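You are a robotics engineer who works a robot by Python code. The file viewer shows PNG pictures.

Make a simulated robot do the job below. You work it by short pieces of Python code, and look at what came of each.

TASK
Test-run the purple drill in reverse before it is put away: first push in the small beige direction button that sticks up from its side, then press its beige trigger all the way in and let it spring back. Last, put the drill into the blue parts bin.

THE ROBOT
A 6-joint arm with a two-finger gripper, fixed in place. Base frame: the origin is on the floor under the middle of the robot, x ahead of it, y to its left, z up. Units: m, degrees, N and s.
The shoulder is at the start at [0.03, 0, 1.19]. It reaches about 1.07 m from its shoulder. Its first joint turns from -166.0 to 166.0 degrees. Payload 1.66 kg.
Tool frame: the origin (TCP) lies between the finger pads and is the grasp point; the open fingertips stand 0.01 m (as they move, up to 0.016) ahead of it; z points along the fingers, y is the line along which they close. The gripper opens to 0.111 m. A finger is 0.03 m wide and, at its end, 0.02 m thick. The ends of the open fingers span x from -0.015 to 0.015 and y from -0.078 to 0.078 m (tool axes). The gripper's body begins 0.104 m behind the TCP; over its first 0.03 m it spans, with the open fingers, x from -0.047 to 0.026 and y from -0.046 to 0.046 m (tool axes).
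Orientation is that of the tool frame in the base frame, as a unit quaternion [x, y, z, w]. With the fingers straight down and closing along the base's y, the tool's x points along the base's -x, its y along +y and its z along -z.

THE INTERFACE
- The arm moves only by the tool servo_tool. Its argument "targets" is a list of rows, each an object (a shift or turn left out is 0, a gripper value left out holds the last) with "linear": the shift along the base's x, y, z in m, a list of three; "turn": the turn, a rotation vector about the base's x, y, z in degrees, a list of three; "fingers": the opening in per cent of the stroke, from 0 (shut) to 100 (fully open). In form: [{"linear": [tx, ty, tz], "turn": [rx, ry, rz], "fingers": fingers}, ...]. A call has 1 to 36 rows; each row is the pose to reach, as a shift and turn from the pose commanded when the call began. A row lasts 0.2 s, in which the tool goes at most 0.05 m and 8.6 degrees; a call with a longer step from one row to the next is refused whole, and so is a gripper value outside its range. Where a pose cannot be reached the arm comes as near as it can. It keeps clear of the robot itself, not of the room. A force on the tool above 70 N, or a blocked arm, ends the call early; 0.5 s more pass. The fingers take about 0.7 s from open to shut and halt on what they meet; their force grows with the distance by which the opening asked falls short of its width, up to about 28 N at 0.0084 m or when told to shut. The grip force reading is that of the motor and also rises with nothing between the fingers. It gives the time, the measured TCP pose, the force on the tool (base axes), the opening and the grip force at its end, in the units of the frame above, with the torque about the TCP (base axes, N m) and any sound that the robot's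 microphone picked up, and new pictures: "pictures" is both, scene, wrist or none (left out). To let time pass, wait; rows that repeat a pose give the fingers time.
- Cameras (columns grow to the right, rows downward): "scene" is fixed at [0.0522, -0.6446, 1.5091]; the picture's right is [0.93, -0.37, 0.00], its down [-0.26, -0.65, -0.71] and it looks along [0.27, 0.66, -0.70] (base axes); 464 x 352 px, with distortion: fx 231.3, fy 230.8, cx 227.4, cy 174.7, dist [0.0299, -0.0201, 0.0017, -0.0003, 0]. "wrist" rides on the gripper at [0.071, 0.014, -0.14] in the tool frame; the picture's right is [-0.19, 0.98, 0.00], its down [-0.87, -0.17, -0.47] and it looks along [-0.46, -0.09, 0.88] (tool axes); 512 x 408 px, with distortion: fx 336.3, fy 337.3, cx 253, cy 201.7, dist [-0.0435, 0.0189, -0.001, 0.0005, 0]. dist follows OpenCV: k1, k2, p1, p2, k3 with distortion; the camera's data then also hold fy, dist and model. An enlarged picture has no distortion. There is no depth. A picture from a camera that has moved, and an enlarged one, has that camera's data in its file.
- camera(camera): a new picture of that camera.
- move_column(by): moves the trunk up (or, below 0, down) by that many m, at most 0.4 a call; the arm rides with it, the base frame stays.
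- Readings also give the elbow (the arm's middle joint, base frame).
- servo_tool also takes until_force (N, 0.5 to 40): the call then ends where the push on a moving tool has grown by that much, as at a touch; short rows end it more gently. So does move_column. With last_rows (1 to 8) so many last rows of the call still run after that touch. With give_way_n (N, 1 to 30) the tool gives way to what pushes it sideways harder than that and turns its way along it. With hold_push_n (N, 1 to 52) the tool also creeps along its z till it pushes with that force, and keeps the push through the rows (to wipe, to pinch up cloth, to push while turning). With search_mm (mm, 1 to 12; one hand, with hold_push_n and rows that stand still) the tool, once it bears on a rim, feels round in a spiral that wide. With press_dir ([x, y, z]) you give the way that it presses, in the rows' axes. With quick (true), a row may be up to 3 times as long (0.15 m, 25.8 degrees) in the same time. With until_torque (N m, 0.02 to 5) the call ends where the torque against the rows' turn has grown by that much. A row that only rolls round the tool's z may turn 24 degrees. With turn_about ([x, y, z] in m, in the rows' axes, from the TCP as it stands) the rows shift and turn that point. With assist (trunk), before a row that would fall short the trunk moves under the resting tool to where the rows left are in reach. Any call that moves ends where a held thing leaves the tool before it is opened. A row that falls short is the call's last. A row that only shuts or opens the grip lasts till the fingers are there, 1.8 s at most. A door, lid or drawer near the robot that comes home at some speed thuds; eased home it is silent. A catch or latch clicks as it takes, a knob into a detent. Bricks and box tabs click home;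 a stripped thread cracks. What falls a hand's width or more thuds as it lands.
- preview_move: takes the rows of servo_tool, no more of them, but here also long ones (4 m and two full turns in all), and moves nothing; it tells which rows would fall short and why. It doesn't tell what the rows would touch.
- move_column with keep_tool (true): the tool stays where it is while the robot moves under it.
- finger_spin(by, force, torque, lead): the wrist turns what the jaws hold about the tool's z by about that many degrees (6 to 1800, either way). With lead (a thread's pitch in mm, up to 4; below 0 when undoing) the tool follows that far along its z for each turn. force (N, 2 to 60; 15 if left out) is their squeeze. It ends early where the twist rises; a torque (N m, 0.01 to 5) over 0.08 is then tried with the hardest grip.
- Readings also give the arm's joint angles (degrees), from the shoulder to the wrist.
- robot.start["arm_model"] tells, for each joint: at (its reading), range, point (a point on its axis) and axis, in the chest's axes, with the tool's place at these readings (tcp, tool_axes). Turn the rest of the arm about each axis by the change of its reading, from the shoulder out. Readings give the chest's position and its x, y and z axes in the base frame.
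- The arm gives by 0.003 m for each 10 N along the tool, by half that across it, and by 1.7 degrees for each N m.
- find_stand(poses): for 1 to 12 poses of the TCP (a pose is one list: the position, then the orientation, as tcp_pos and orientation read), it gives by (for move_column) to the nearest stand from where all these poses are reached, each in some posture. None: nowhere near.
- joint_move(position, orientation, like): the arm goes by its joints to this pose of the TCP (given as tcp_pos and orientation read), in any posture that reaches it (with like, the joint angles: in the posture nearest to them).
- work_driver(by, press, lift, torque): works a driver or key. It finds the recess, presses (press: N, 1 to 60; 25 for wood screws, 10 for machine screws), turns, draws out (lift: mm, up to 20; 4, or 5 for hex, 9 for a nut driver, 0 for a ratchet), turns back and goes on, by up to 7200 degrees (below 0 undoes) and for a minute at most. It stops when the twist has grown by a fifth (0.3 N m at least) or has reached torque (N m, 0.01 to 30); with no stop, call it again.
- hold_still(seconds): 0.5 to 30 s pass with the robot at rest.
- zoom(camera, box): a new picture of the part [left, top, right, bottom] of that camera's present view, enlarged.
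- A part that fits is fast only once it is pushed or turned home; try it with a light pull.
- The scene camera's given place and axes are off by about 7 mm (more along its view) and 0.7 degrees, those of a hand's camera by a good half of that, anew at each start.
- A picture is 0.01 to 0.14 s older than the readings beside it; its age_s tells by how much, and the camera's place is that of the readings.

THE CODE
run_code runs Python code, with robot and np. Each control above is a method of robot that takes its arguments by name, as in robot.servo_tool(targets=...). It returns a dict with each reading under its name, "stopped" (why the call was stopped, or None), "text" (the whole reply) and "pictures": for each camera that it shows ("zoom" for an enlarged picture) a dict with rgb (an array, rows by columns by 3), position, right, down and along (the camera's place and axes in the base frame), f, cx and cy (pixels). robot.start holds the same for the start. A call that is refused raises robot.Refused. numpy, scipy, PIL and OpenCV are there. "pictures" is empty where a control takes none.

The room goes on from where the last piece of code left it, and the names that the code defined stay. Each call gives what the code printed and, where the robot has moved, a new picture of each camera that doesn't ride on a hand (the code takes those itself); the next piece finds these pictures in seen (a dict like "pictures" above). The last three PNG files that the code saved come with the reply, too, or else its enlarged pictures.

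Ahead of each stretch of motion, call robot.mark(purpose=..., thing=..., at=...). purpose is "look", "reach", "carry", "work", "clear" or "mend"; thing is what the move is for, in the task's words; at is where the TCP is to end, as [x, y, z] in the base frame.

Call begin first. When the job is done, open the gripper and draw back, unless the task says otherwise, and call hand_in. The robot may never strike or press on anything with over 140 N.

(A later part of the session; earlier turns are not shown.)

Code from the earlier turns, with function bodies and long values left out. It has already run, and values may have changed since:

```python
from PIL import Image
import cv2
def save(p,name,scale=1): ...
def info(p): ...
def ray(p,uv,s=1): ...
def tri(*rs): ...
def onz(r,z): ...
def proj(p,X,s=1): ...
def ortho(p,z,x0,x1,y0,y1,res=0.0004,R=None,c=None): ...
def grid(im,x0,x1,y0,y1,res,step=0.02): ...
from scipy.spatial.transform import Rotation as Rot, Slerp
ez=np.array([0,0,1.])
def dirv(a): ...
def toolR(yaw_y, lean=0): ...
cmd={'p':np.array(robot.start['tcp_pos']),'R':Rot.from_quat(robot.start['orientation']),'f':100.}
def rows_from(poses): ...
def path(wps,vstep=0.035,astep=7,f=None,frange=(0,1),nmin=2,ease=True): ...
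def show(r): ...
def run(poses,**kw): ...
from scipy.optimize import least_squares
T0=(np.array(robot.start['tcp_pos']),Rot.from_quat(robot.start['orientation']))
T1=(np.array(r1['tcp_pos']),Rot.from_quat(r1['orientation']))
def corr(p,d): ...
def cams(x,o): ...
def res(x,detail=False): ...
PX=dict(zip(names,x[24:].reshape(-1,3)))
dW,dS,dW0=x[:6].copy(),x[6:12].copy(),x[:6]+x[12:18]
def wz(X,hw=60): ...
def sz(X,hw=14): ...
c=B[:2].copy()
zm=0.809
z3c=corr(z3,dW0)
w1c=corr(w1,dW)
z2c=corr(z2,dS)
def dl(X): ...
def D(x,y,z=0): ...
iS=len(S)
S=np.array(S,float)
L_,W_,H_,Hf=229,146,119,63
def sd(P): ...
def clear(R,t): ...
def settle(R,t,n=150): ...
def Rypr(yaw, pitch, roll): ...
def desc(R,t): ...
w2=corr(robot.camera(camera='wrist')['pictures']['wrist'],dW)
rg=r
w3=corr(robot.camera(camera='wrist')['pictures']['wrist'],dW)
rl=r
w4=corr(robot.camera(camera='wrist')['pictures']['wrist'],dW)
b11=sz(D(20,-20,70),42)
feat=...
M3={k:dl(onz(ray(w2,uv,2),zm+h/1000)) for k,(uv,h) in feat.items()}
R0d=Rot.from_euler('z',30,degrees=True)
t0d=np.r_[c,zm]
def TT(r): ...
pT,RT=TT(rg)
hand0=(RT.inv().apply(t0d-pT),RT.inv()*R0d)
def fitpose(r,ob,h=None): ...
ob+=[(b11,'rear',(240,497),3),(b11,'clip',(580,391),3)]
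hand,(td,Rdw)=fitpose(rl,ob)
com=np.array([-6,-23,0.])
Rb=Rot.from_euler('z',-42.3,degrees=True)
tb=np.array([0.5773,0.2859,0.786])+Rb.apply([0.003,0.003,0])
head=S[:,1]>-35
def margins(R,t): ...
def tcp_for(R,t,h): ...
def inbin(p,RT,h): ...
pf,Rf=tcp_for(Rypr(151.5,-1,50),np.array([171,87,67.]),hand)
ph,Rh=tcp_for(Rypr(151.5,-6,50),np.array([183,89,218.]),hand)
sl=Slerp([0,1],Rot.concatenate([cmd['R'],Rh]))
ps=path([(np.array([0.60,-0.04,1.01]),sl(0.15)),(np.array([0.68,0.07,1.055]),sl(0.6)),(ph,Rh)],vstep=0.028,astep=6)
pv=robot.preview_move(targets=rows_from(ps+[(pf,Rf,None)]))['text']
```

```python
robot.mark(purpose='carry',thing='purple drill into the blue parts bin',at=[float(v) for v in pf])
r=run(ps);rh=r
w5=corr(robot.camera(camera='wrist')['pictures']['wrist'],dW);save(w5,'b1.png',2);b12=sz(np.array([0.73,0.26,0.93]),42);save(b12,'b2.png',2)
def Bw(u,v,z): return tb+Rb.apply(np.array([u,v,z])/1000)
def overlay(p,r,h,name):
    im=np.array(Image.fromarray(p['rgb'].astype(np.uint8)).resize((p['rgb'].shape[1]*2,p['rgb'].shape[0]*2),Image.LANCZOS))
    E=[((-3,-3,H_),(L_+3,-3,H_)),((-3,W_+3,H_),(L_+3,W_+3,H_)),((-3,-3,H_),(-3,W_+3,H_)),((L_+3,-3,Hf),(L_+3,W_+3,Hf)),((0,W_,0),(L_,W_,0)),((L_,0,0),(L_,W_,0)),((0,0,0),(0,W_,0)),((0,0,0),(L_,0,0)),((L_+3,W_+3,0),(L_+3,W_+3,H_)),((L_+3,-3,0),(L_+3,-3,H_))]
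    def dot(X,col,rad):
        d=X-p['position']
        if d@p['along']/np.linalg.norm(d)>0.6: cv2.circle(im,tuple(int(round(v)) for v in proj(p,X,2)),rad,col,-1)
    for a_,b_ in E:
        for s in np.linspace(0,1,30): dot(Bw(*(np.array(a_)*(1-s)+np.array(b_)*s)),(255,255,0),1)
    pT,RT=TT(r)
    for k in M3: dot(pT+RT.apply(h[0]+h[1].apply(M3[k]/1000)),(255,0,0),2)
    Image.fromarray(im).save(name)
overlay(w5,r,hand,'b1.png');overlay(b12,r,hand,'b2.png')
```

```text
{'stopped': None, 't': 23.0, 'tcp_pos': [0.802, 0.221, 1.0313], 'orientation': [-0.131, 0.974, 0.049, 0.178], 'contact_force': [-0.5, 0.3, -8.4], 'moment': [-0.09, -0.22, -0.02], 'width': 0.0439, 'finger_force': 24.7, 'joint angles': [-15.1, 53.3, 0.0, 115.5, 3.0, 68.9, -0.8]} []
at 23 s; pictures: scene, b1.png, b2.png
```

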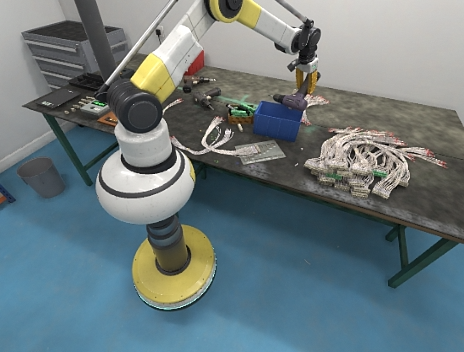

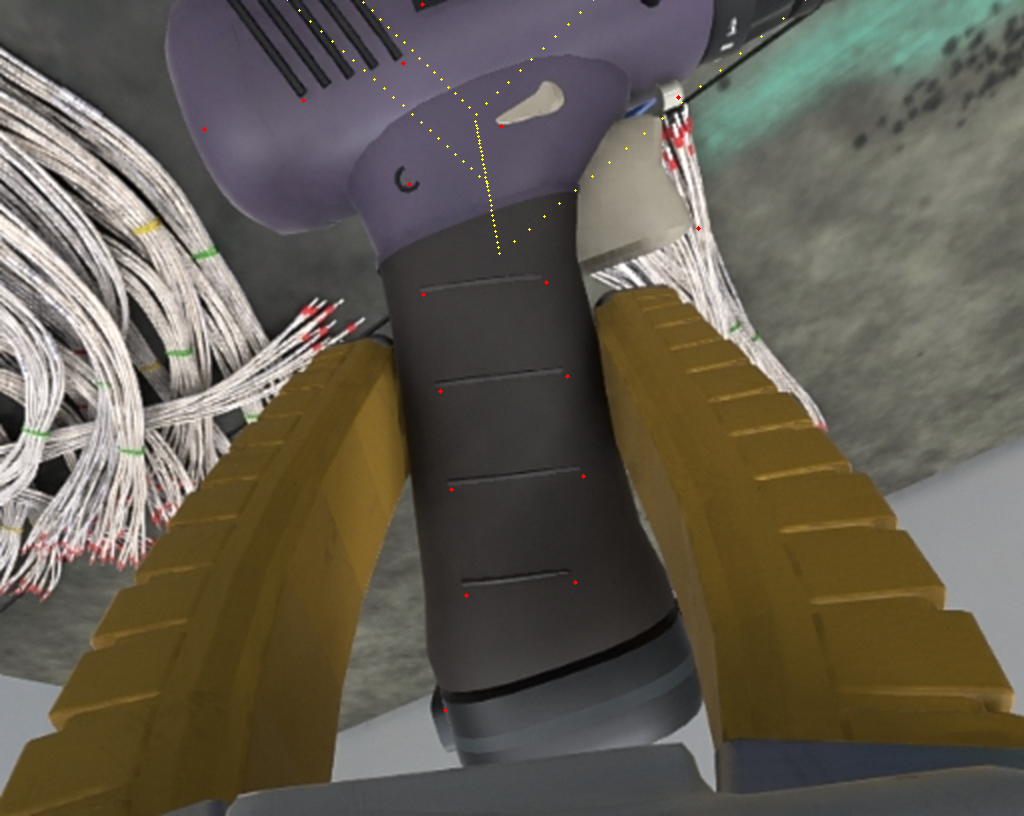

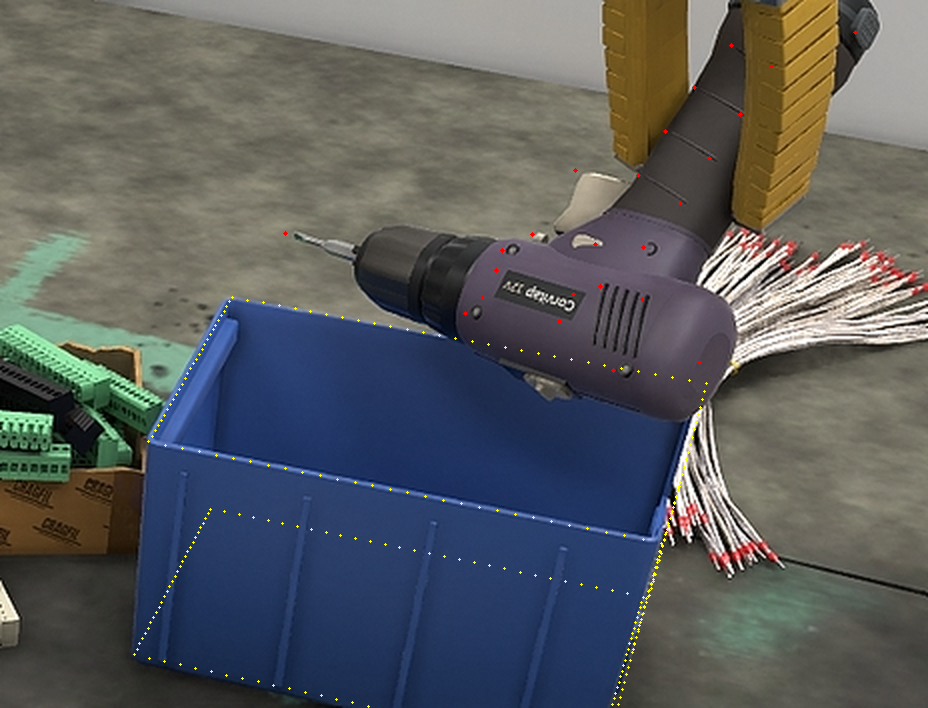

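```python
c1=corr(robot.zoom(camera='wrist',box=[290,0,420,104])['pictures']['zoom'],dW);save(c1,'b0.png',2)
c2=corr(robot.zoom(camera='wrist',box=[60,100,220,228])['pictures']['zoom'],dW);save(c2,'b1.png',2)
c3=sz(np.array([0.86,0.25,0.88]),22);save(c3,'b2.png',2)
pT,RT=TT(rh);print(RT.inv().apply(w5['position']-pT));pT,RT=TT(rl);print(RT.inv().apply(w4['position']-pT));pT,RT=TT(rg);print(RT.inv().apply(w3['position']-pT));print(T1[1].inv().apply(w1c['position']-T1[0]));print(T0[1].inv().apply(z3c['position']-T0[0]))
def bl(X): return Rb.inv().apply(X-tb)*1000
print(bl(onz(ray(w5,(645,107),2),0.905)))
obw=[(w5,k,uv,2) for _,k,uv,s in ob[:14]]
obs_=[(b12,k,uv,1) for k,uv in {'bit':(295,234),'screw_fb':(513,250),'screw_ft':(475,313),'screw_rear':(626,370),'screw_h':(651,248),'lab3':(508,271),'lab2':(494,297),'lab4':(586,294),'lab1':(571,322),'clip':(866,30)}.items()]
for o in (obw+obs_,obs_,obw):
    h2,(t_,R_)=fitpose(rh,o,hand);R,t=inbin(*TT(rh),h2);print(desc(R,t)[0],margins(R,t))
```

```text
[ 0.0686  0.0158 -0.1382]
[ 0.0679  0.0162 -0.1405]
[ 0.0687  0.0158 -0.1376]
[ 0.0692  0.014  -0.1377]
[ 0.0689  0.0178 -0.1393]
[153.2916 141.0132 119.    ]
res [ -2.    0.6   0.1   1.9  -0.7   1.4  -0.    2.1   1.    0.8  -0.5   2.5
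  -0.8   1.6   0.7   1.9  -0.1   2.9  -0.6   2.6   0.1   2.9  -0.1   2.8
   0.2   3.9  -0.9   3.8  -7.3   2.3 -10.2   2.   -9.7   0.7 -13.6   1.
  -7.3   1.  -11.    0.6 -11.2   1.3 -12.7   0.6 -12.5   0.2  -9.    6.1] slip(tool axes) [0.7 0.7 0.6] [-0.  -1.1 -0.7]
yaw 151 pitch -6 roll 50 com [183.  90. 219.] top 321 {'rear': np.float64(22.88298473479992), 'front': np.float64(-7.59845039489511), 'near': np.float64(8.91124912101958), 'far': np.float64(4.284520308194203)}
res [-0.2 -0.1  0.1  0.6  1.4  0.  -0.2  0.5  3.9 -1.1 -0.3 -0.4 -0.1  0.6
 -0.9 -0.2 -0.3 -0.3 -0.2  0.2] slip(tool axes) [-0.1 -0.4 -0.2] [ 4.7 -1.9  0.2]
yaw 152 pitch -6 roll 51 com [187.  93. 220.] top 323 {'rear': np.float64(26.07284834584067), 'front': np.float64(-12.38849851740818), 'near': np.float64(12.5467032946258), 'far': np.float64(3.479421602759402)}
res [-0.8 -0.2  0.5  1.1 -0.1 -0.2 -0.   0.6  0.6 -0.5 -0.7  0.4 -0.3 -0.6
  0.7 -0.6  0.3  0.1 -0.6 -0.4  0.5 -0.2 -0.1 -0.4  0.5  0.6 -0.8  0.5] slip(tool axes) [ 0.3 -0.   0.3] [ 0.3 -0.7 -2.4]
yaw 151 pitch -6 roll 51 com [183.  91. 217.] top 320 {'rear': np.float64(22.602356822526787), 'front': np.float64(-7.930032358324297), 'near': np.float64(9.904472990193327), 'far': np.float64(4.360320262410255)}
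at 23 s; pictures: b0.png, b1.png, b2.png
```

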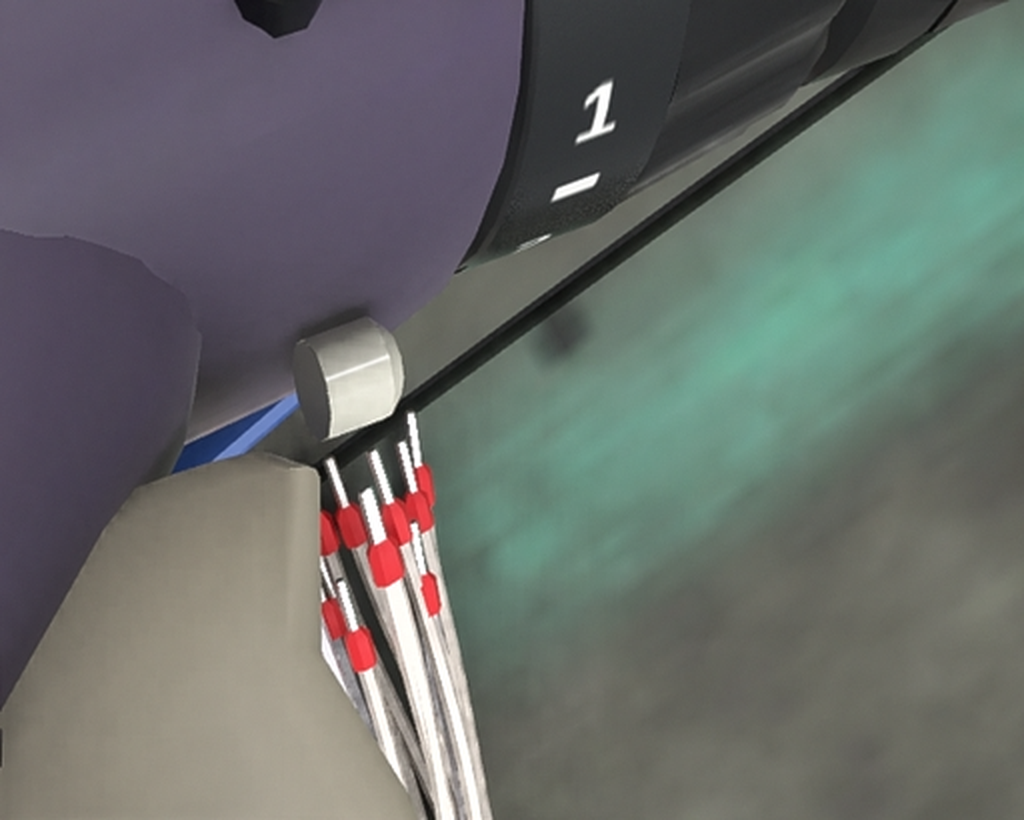

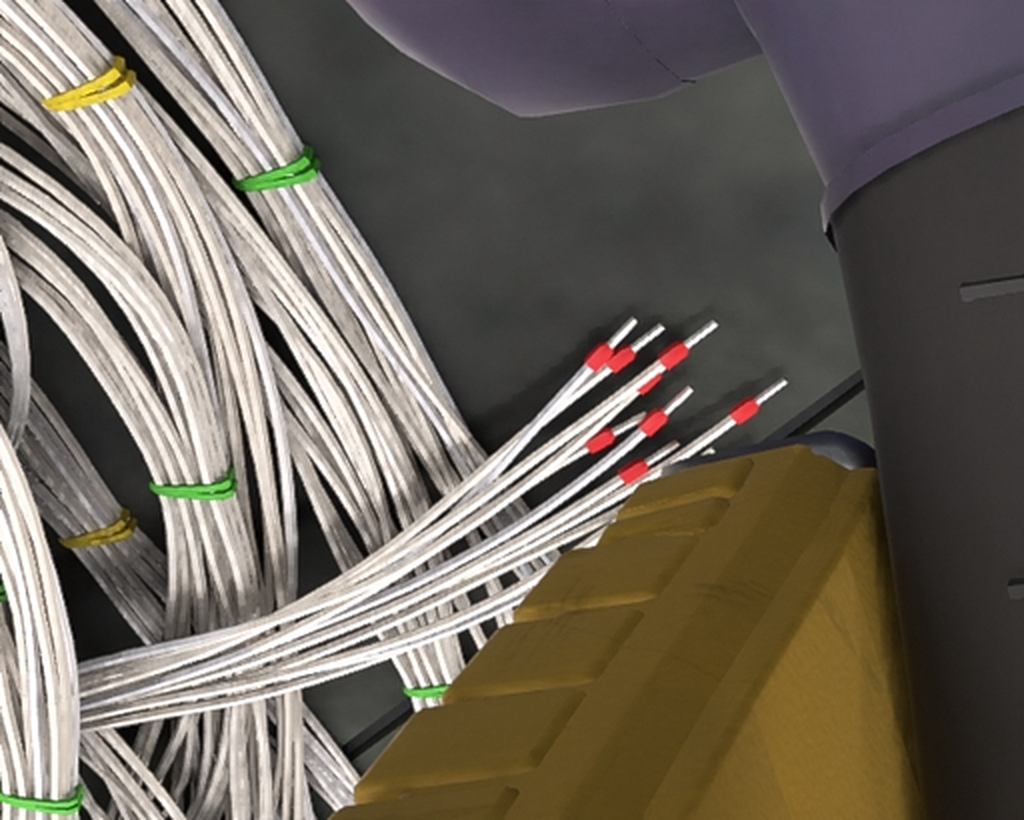

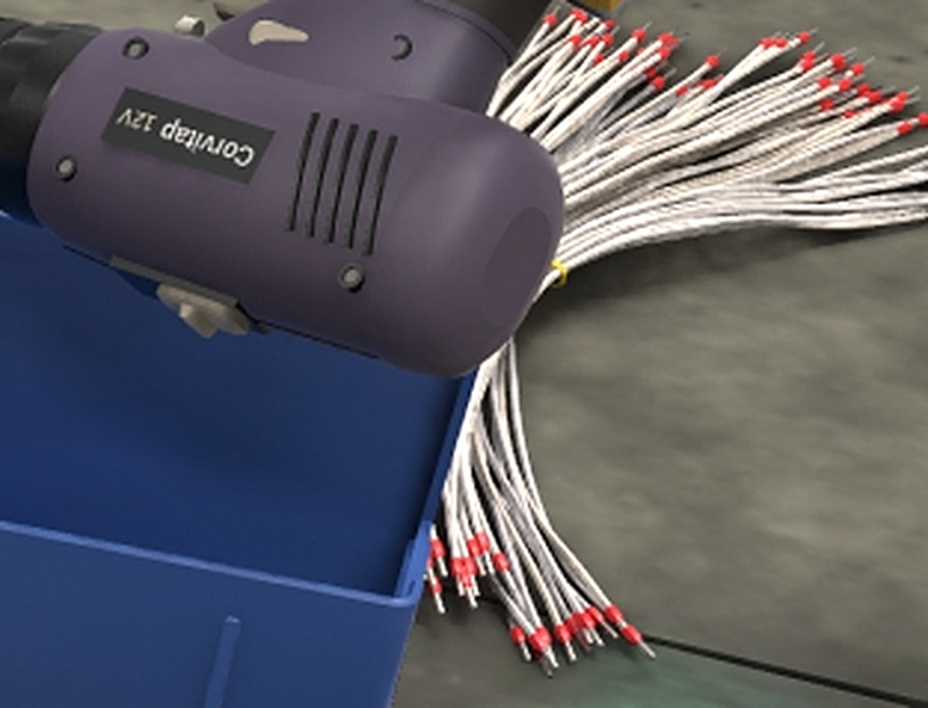

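```python
q=onz(ray(c2,(717,324),2),0.787);print(q)
c4=sz(q+np.array([0.0,-0.05,0]),22);im=np.array(Image.fromarray(c4['rgb'].astype(np.uint8)).resize((928,708),Image.LANCZOS))
for uv in [(634,320),(663,327),(717,324),(787,383),(691,389)]:
    a_=proj(c4,onz(ray(c2,uv,2),0.783),2);b_=proj(c4,onz(ray(c2,uv,2),0.80),2);print(uv,a_,b_)
Image.fromarray(im).save('b0.png')
```

```text
[0.9749 0.1615 0.787 ]
(634, 320) [390.2428 305.1948] [360.7783 255.2989]
(663, 327) [381.8761 292.237 ] [352.8187 242.9849]
(717, 324) [352.1113 270.5472] [324.3195 222.3631]
(787, 383) [368.9746 231.7301] [340.8243 185.4488]
(691, 389) [423.8602 270.8829] [393.3869 222.6951]
at 23 s; pictures: b0.png
```

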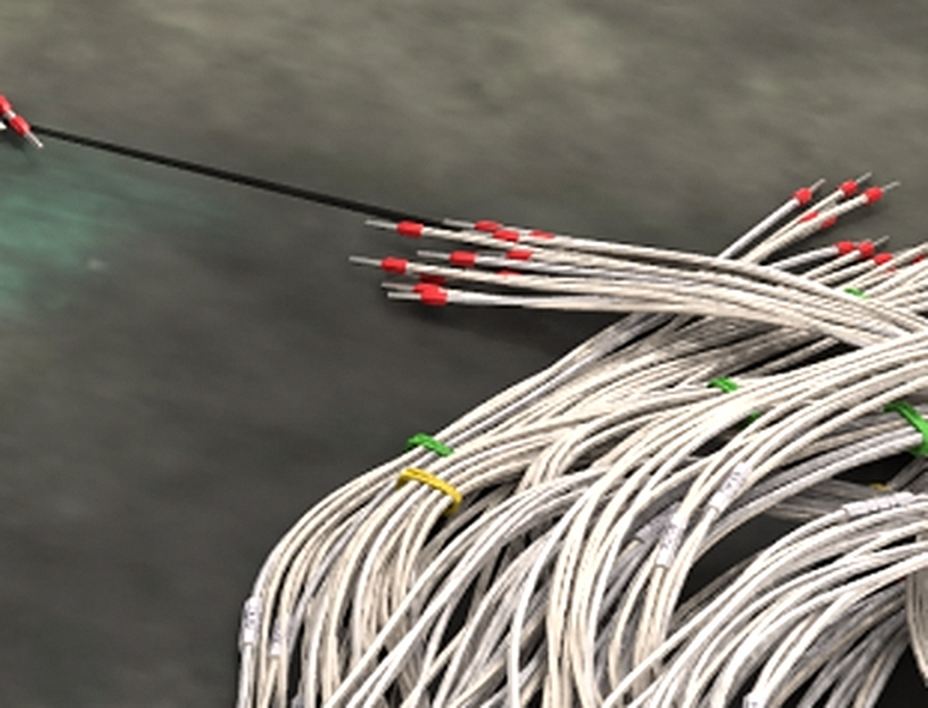

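```python
tb=tb+Rb.apply([-0.0025,-0.0045,0.002]);L_,W_,H_=228,145,120
boxes=[((-3,-3,-30),(L_+3,W_+3,0)),((-3,-3,0),(0,W_+3,H_)),((-3,-3,0),(L_+3,0,H_)),((-3,W_,0),(L_+3,W_+3,H_)),((L_,-3,0),(L_+3,W_+3,Hf)),((L_,-3,0),(L_+3,8,H_)),((L_,W_-8,0),(L_+3,W_+3,H_)),((0,0,95),(11,W_,110))]
Bc=np.array([(np.array(a_)+b_)/2 for a_,b_ in boxes]);Bh=np.array([(np.array(b_)-a_)/2 for a_,b_ in boxes])
hand,_=fitpose(rh,obw+obs_,hand)
bias=np.array([0.0003,0.0012,0.001])
def wp(pitch,t,yaw=151.5,roll=50):
    p,R=tcp_for(Rypr(yaw,pitch,roll),np.array(t,float),hand);return p-bias,R
ps=path([wp(-6,(183,86.5,175)),wp(-6,(181,86.5,145)),wp(-4.5,(171,86.5,118))],vstep=0.014)
for p,R,_ in ps: print(clear(*inbin(p+bias,R,hand)).min(0).round(1))
r=run(ps);r6=r
w6=corr(robot.camera(camera='wrist')['pictures']['wrist'],dW);b13=sz(np.array([0.73,0.26,0.89]),38)
overlay(w6,r,hand,'b1.png');overlay(b13,r,hand,'b2.png')
```

```text
res [ -2.    0.6   0.1   1.9  -0.7   1.4  -0.    2.1   1.    0.8  -0.5   2.5
  -0.8   1.6   0.7   1.9  -0.1   2.9  -0.6   2.6   0.1   2.9  -0.1   2.8
   0.2   3.9  -0.9   3.8  -7.3   2.3 -10.2   2.   -9.7   0.7 -13.6   1.
  -7.3   1.  -11.    0.6 -11.2   1.3 -12.7   0.6 -12.5   0.2  -9.    6.1] slip(tool axes) [0.7 0.7 0.6] [-0.  -1.1 -0.7]
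[138.7  39.   40.9  28.6  86.8  38.5  80.5  41.6]
[130.1  32.5  32.4  20.9  78.2  30.1  77.5  33.5]
[119.6  26.2  22.8  12.7  67.8  20.5  73.1  24.1]
[107.9  22.5  13.9   8.7  56.2  11.4  69.1  15. ]
[95.5 21.8  8.1  9.2 44.3  5.8 64.5 10.8]
[82.9 21.1  5.5  9.1 32.1  5.5 56.8 10.1]
[71.6 19.7  5.6  8.9 21.3  6.7 49.4 12.7]
[62.5 16.2  5.8  8.6 13.2  9.4 44.  17.7]
[55.  12.2  5.9  8.4  9.4 12.5 39.7 23.3]
[49.7  9.   6.   8.3  8.  15.1 36.5 27.9]
{'stopped': None, 't': 25.5, 'tcp_pos': [0.7849, 0.2238, 0.9326], 'orientation': [-0.137, 0.973, 0.062, 0.174], 'contact_force': [0.5, -0.2, -8.5], 'moment': [-0.12, -0.23, 0.02], 'width': 0.0439, 'finger_force': 24.5, 'joint angles': [-15.1, 60.1, 0.0, 127.6, 4.9, 69.1, -1.9]} []
at 25 s; pictures: scene, b1.png, b2.png
```

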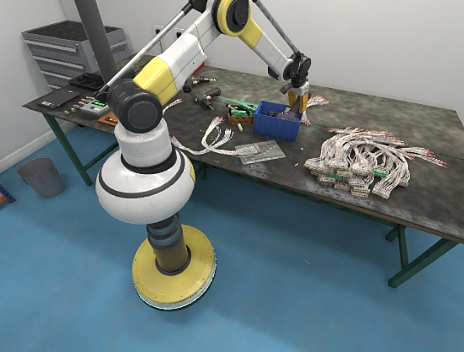

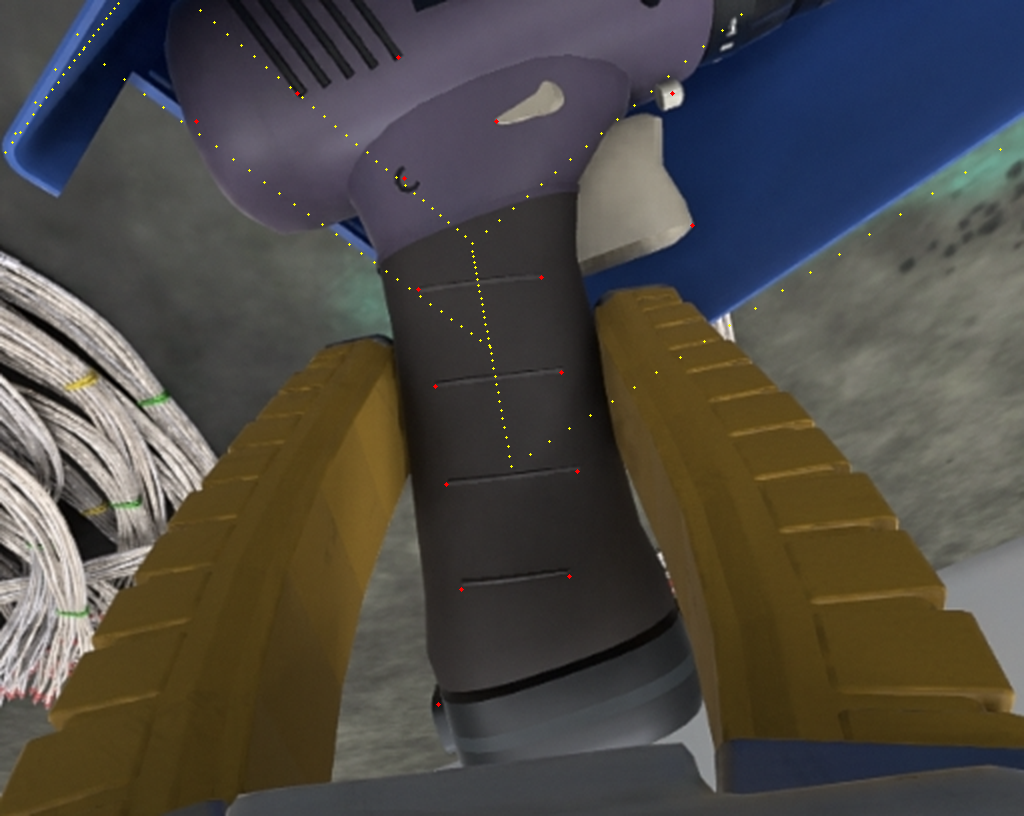

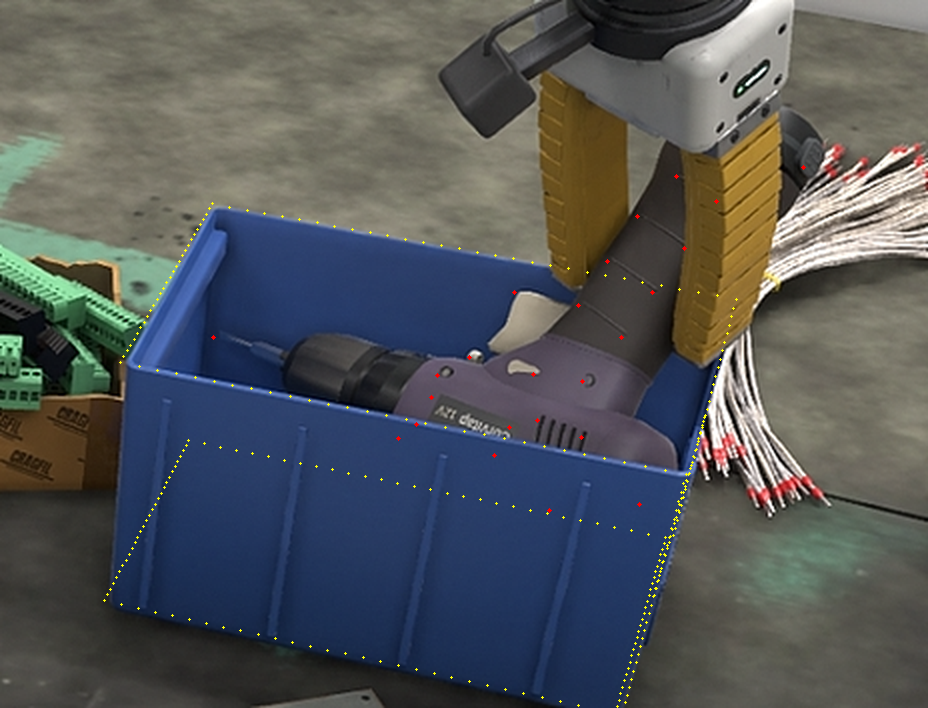

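```python
pe,Re=wp(-1,(170,85,67))
for y_ in (-0.052,0.052):
    print([bl(pe+bias+Re.apply([x_,y_,0.015])).round() for x_ in (-0.015,0.015)])
print('front wall',bl(onz(ray(w6,(138,78),2),tb[2]+0.06)),bl(onz(ray(w6,(138,78),2),tb[2]+0.05)),'flange top',bl(onz(ray(w6,(57,193),2),tb[2]+0.12)),'corner',bl(onz(ray(w6,(5,158),2),tb[2]+0.12)),'far',bl(onz(ray(w6,(860,222),2),tb[2]+0.12)))
ps=[]
for z,pi in [(113,-4),(108,-3.5),(103,-3),(98,-2.5),(93,-2),(88,-1.5),(83,-1),(79,-1),(76,-1),(73.5,-1),(71.5,-1),(69.5,-1),(67.5,-1),(65.5,-1),(63.5,-1),(61.5,-1),(60,-1)]:
    k=min(1,(118-z)/15);p,R=wp(pi,(171-1.0*k,86.5-1.5*k,z));ps.append((p,R,None))
r=run(ps,until_force=4.5);r7=r;print(r['text'])
R,t=inbin(*TT(r),hand);print(desc(R,t)[0],clear(R,t).min(0).round(1))
w7=corr(robot.camera(camera='wrist')['pictures']['wrist'],dW);b14=sz(np.array([0.73,0.26,0.89]),38)
overlay(w7,r,hand,'b1.png');overlay(b14,r,hand,'b2.png')
```

```text
[array([249.,  85.,  76.]), array([233.,  61.,  66.])]
[array([161., 138.,  91.]), array([145., 115.,  80.])]
front wall [229.9349   9.7409  60.    ] [235.1741  10.1103  50.    ] flange top [229.9326   7.4485 120.    ] corner [229.1274  -2.3246 120.    ] far [110.4061 142.4391 120.    ]
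{'stopped': "stopped in row 13: the force on the tool changed by as much as was asked; the commanded pose now lies on the row's line, as far along as the tool got", 't': 28.7, 'tcp_pos': [0.784, 0.2208, 0.8845], 'orientation': [-0.127, 0.972, 0.094, 0.172], 'contact_force': [-1.3, -1.5, -7.8], 'moment': [-0.08, -0.29, 0.03], 'width': 0.0439, 'finger_force': 24.6, 'joint angles': [-13.6, 65.2, 0.0, 132.1, 9.2, 69.1, -3.0]} []
t: 28.7
tcp_pos: [0.784, 0.2208, 0.8845]
orientation: [-0.127, 0.972, 0.094, 0.172]
contact_force: [-1.3, -1.5, -7.8]
moment: [-0.08, -0.29, 0.03]
width: 0.0439
finger_force: 24.6
joint angles: [-13.6, 65.2, 0.0, 132.1, 9.2, 69.1, -3.0]
elbow: [0.36, 0.0777, 1.3497]
joints allow a turn about the tool's z of: [170.0, -170.0]
trunk travel left (down, up): [-0.187, 0.403]
chest position: [0.0005, -0.0014, 1.1892]
chest axes: [[1.0, 0.0, -0.0005], [0.0, 1.0, -0.0001], [0.0005, 0.0001, 1.0]]
stopped in row 13: the force on the tool changed by as much as was asked; the commanded pose now lies on the row's line, as far along as the tool got
yaw 151 pitch -1 roll 50 com [170.  84.  71.] top 172 [ 4.   5.9  4.3  4.7  6.2 17.2  5.9 62.7]
at 29 s; pictures: scene, b1.png, b2.png
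```

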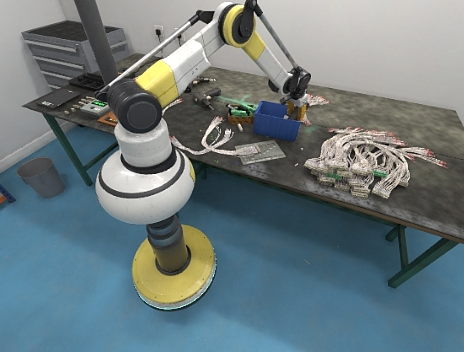

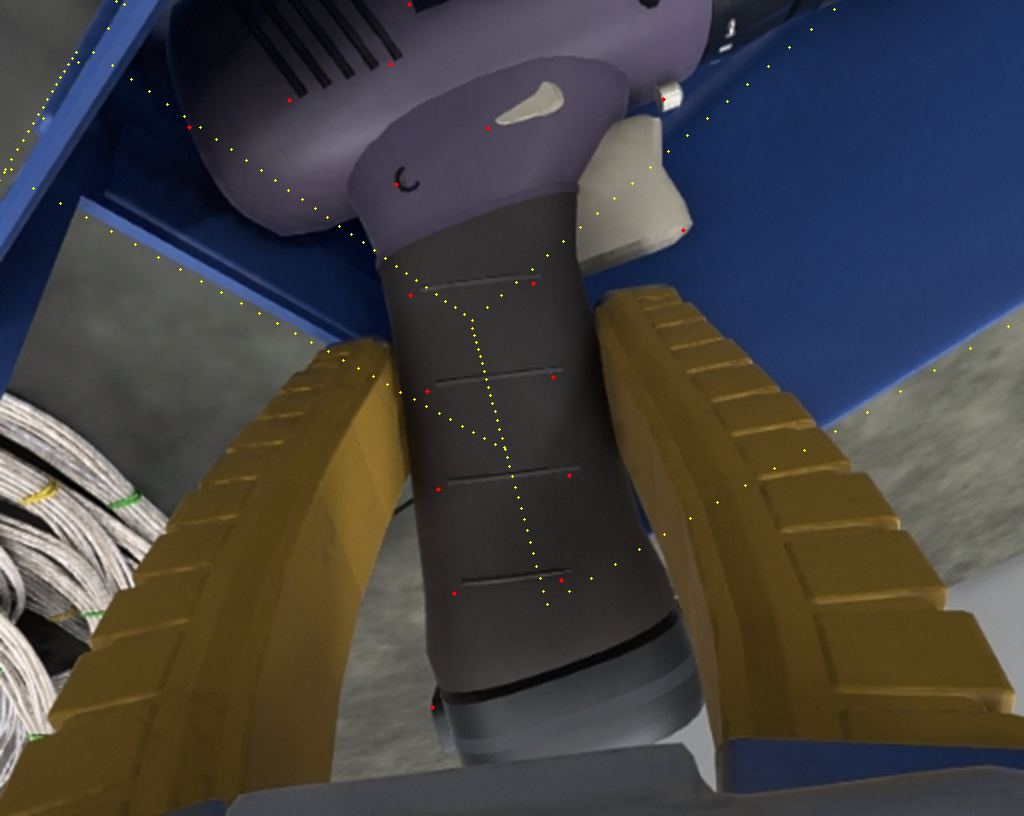

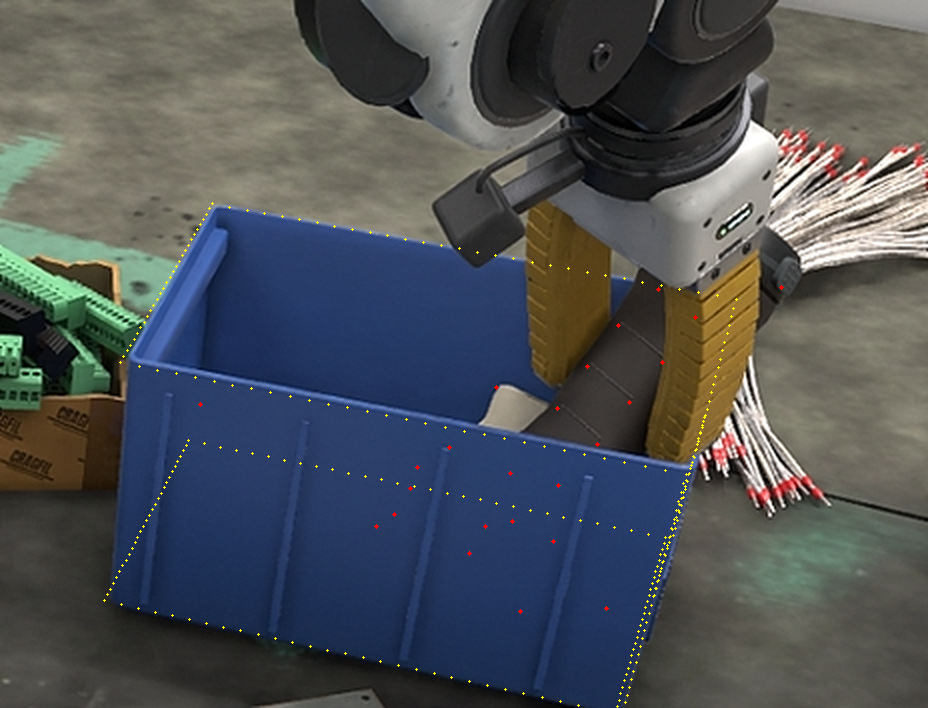

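```python
ev=Rb.apply([0,1,0]);eu=Rb.apply([1,0,0]);p0=cmd['p'].copy();Rc=cmd['R']
ps=[(p0-ev*a_/1000-ez*b_/1000,Rc,None) for a_,b_ in [(1.5,1),(3,2.5),(4,4),(4.3,5.5),(4.3,7)]]
r=run(ps,until_force=7.5);r8=r
R,t=inbin(*TT(r),hand);print(desc(R,t)[0],clear(R,t).min(0).round(1))
w8=corr(robot.camera(camera='wrist')['pictures']['wrist'],dW);b15=sz(np.array([0.73,0.26,0.89]),38)
overlay(w8,r,hand,'b1.png');overlay(b15,r,hand,'b2.png')
```

```text
{'stopped': "stopped in row 5: the force on the tool changed by as much as was asked; the commanded pose now lies on the row's line, as far along as the tool got", 't': 30.1, 'tcp_pos': [0.7817, 0.2192, 0.8823], 'orientation': [-0.127, 0.973, 0.095, 0.169], 'contact_force': [1.1, -1.3, -8.2], 'moment': [-0.13, -0.15, -0.02], 'width': 0.0439, 'finger_force': 24.9, 'joint angles': [-13.5, 65.0, 0.0, 132.6, 9.2, 69.4, -3.1]} []
yaw 151 pitch -1 roll 50 com [169.  81.  69.] top 170 [ 2.3  4.9  1.3  5.2  7.2 16.7  6.3 63.4]
at 30 s; pictures: scene, b1.png, b2.png
```

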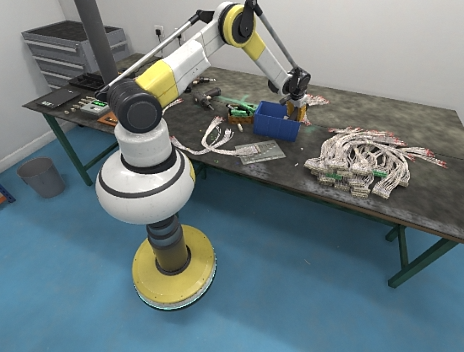

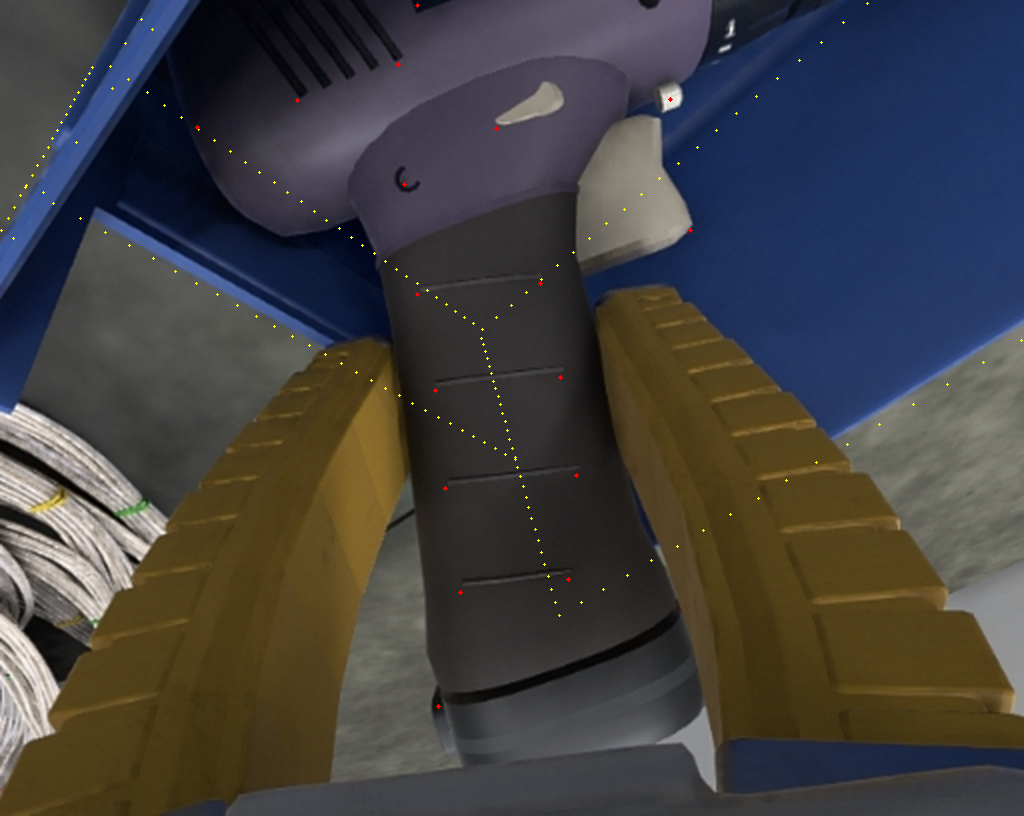

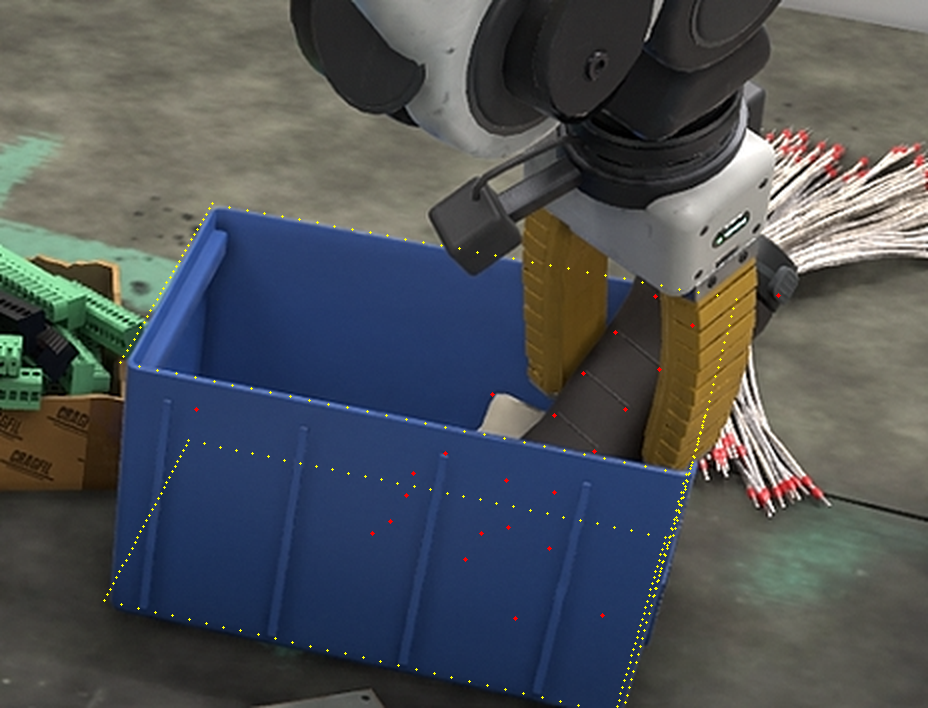

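```python
p0=cmd['p'].copy();Rc=cmd['R'];zt=Rc.apply([0,0,1])
pend=p0-zt*0.11+np.array([-0.04,-0.02,0.09])
robot.mark(purpose='clear',thing='purple drill in the blue parts bin',at=[float(v) for v in pend])
r=run([(p0-ez*0.0015,Rc,None),(p0-ez*0.002,Rc,38),(p0-ez*0.0015,Rc,44),(p0-ez*0.001,Rc,50),(p0,Rc,56)]);print(r['text'])
w9=corr(robot.camera(camera='wrist')['pictures']['wrist'],dW);b16=sz(np.array([0.73,0.26,0.89]),38)
save(w9,'b1.png',2);save(b16,'b2.png',2)
```

```text
{'stopped': None, 't': 32.0, 'tcp_pos': [0.7818, 0.219, 0.8821], 'orientation': [-0.13, 0.972, 0.095, 0.17], 'contact_force': [-0.2, 0.0, 0.4], 'moment': [0.02, 0.01, 0.0], 'width': 0.0628, 'finger_force': 1.4, 'joint angles': [-13.4, 65.2, 0.0, 132.5, 9.4, 69.5, -3.5]} []
t: 32.0
tcp_pos: [0.7818, 0.219, 0.8821]
orientation: [-0.13, 0.972, 0.095, 0.17]
contact_force: [-0.2, 0.0, 0.4]
moment: [0.02, 0.01, 0.0]
width: 0.0628
finger_force: 1.4
joint angles: [-13.4, 65.2, 0.0, 132.5, 9.4, 69.5, -3.5]
elbow: [0.3586, 0.0808, 1.3475]
joints allow a turn about the tool's z of: [170.0, -170.0]
trunk travel left (down, up): [-0.187, 0.403]
chest position: [-0.0002, -0.0001, 1.1897]
chest axes: [[1.0, 0.0, 0.0], [0.0, 1.0, 0.0], [0.0, 0.0, 1.0]]
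at 32 s; pictures: scene, b1.png, b2.png
```

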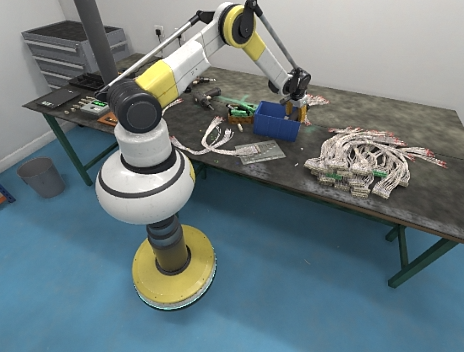

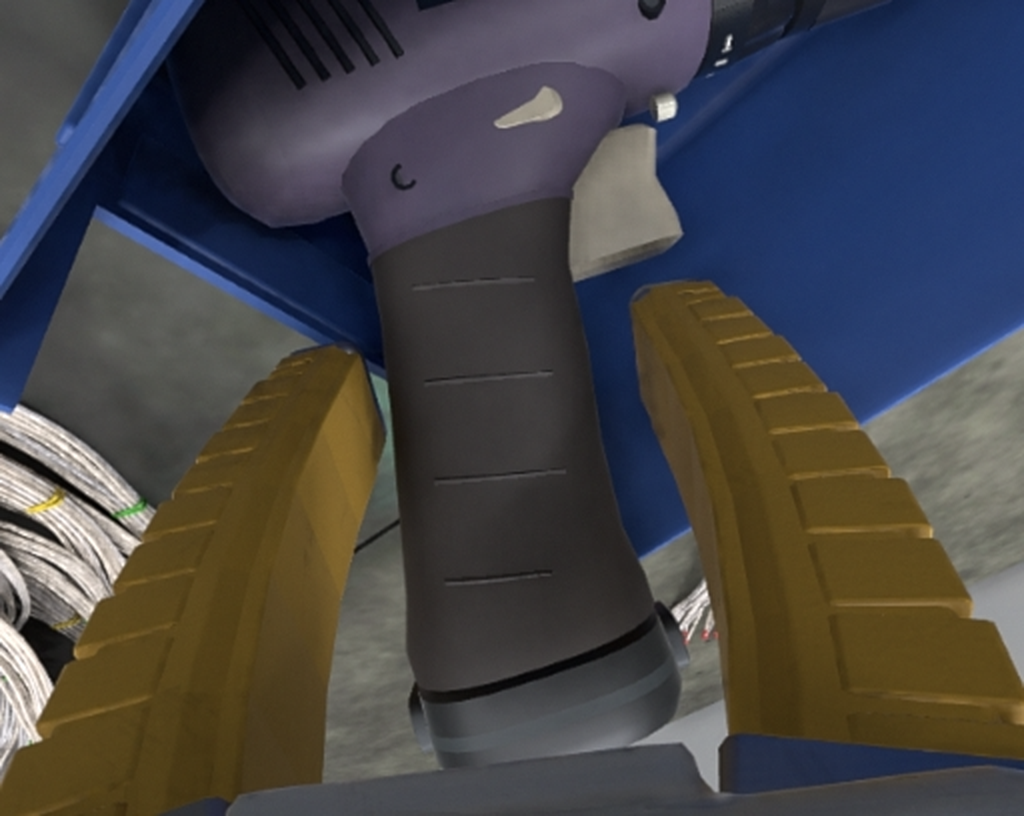

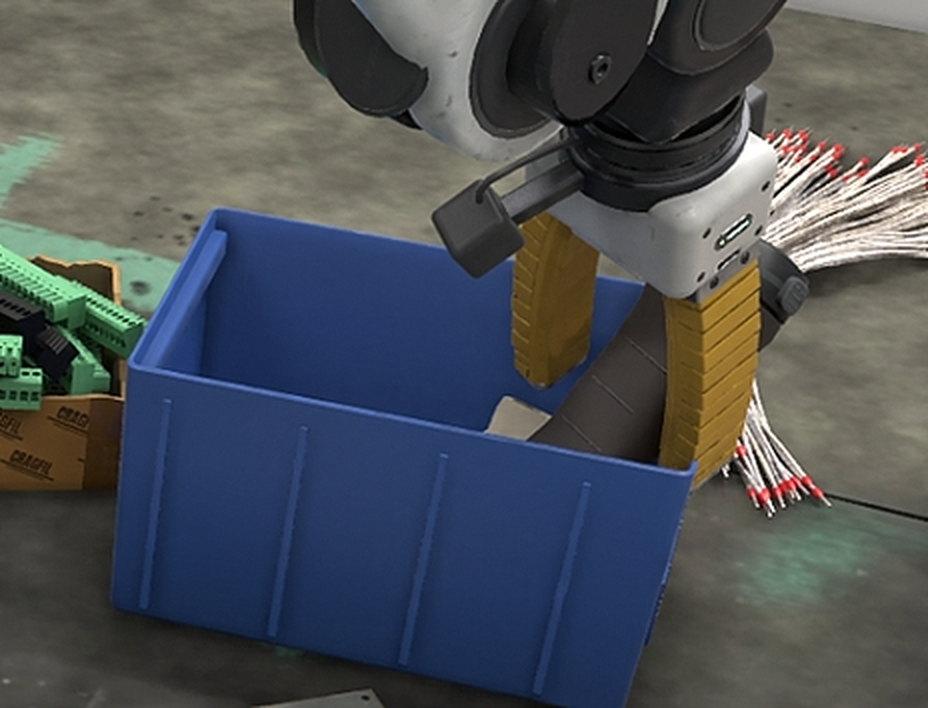

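```python
yt=Rc.apply([0,1,0]);xt=Rc.apply([1,0,0])
pend=np.array([0.66,0.19,1.09])
robot.mark(purpose='clear',thing='purple drill in the blue parts bin',at=[float(v) for v in pend])
ps=path([(p0-zt*0.012-yt*0.003+xt*0.003,Rc),(p0-zt*0.05-yt*0.003+xt*0.008,Rc),(p0-zt*0.10-yt*0.002+xt*0.012,Rc),(pend,Rc)],vstep=0.028,f=100,frange=(0.5,0.95))
pv=robot.preview_move(targets=rows_from(ps))['text'];print(pv,len(ps))
r=run(ps);print(r['text'])
w10=corr(robot.camera(camera='wrist')['pictures']['wrist'],dW);save(w10,'b0.png',2)
b17=wz(Bw(130,70,50),135);save(b17,'b1.png',2)
b18=robot.zoom(camera='scene',box=[220,85,350,200])['pictures']['zoom'];save(b18,'b2.png',2)
```

```text
every row is in reach 11
{'stopped': None, 't': 34.7, 'tcp_pos': [0.6596, 0.189, 1.0898], 'orientation': [-0.128, 0.973, 0.096, 0.169], 'contact_force': [0.6, -0.4, 1.0], 'moment': [-0.01, 0.03, -0.03], 'width': 0.1108, 'finger_force': 0.1, 'joint angles': [-13.3, 29.4, 0.0, 124.2, 9.4, 69.6, -3.4]} []
t: 34.7
tcp_pos: [0.6596, 0.189, 1.0898]
orientation: [-0.128, 0.973, 0.096, 0.169]
contact_force: [0.6, -0.4, 1.0]
moment: [-0.01, 0.03, -0.03]
width: 0.1108
finger_force: 0.1
joint angles: [-13.3, 29.4, 0.0, 124.2, 9.4, 69.6, -3.4]
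elbow: [0.2081, 0.0427, 1.5146]
joints allow a turn about the tool's z of: [170.0, -170.0]
trunk travel left (down, up): [-0.187, 0.403]
chest position: [-0.0002, -0.0001, 1.1897]
chest axes: [[1.0, 0.0, 0.0], [0.0, 1.0, 0.0], [0.0, 0.0, 1.0]]
at 35 s; pictures: scene, b0.png, b1.png, b2.png
```

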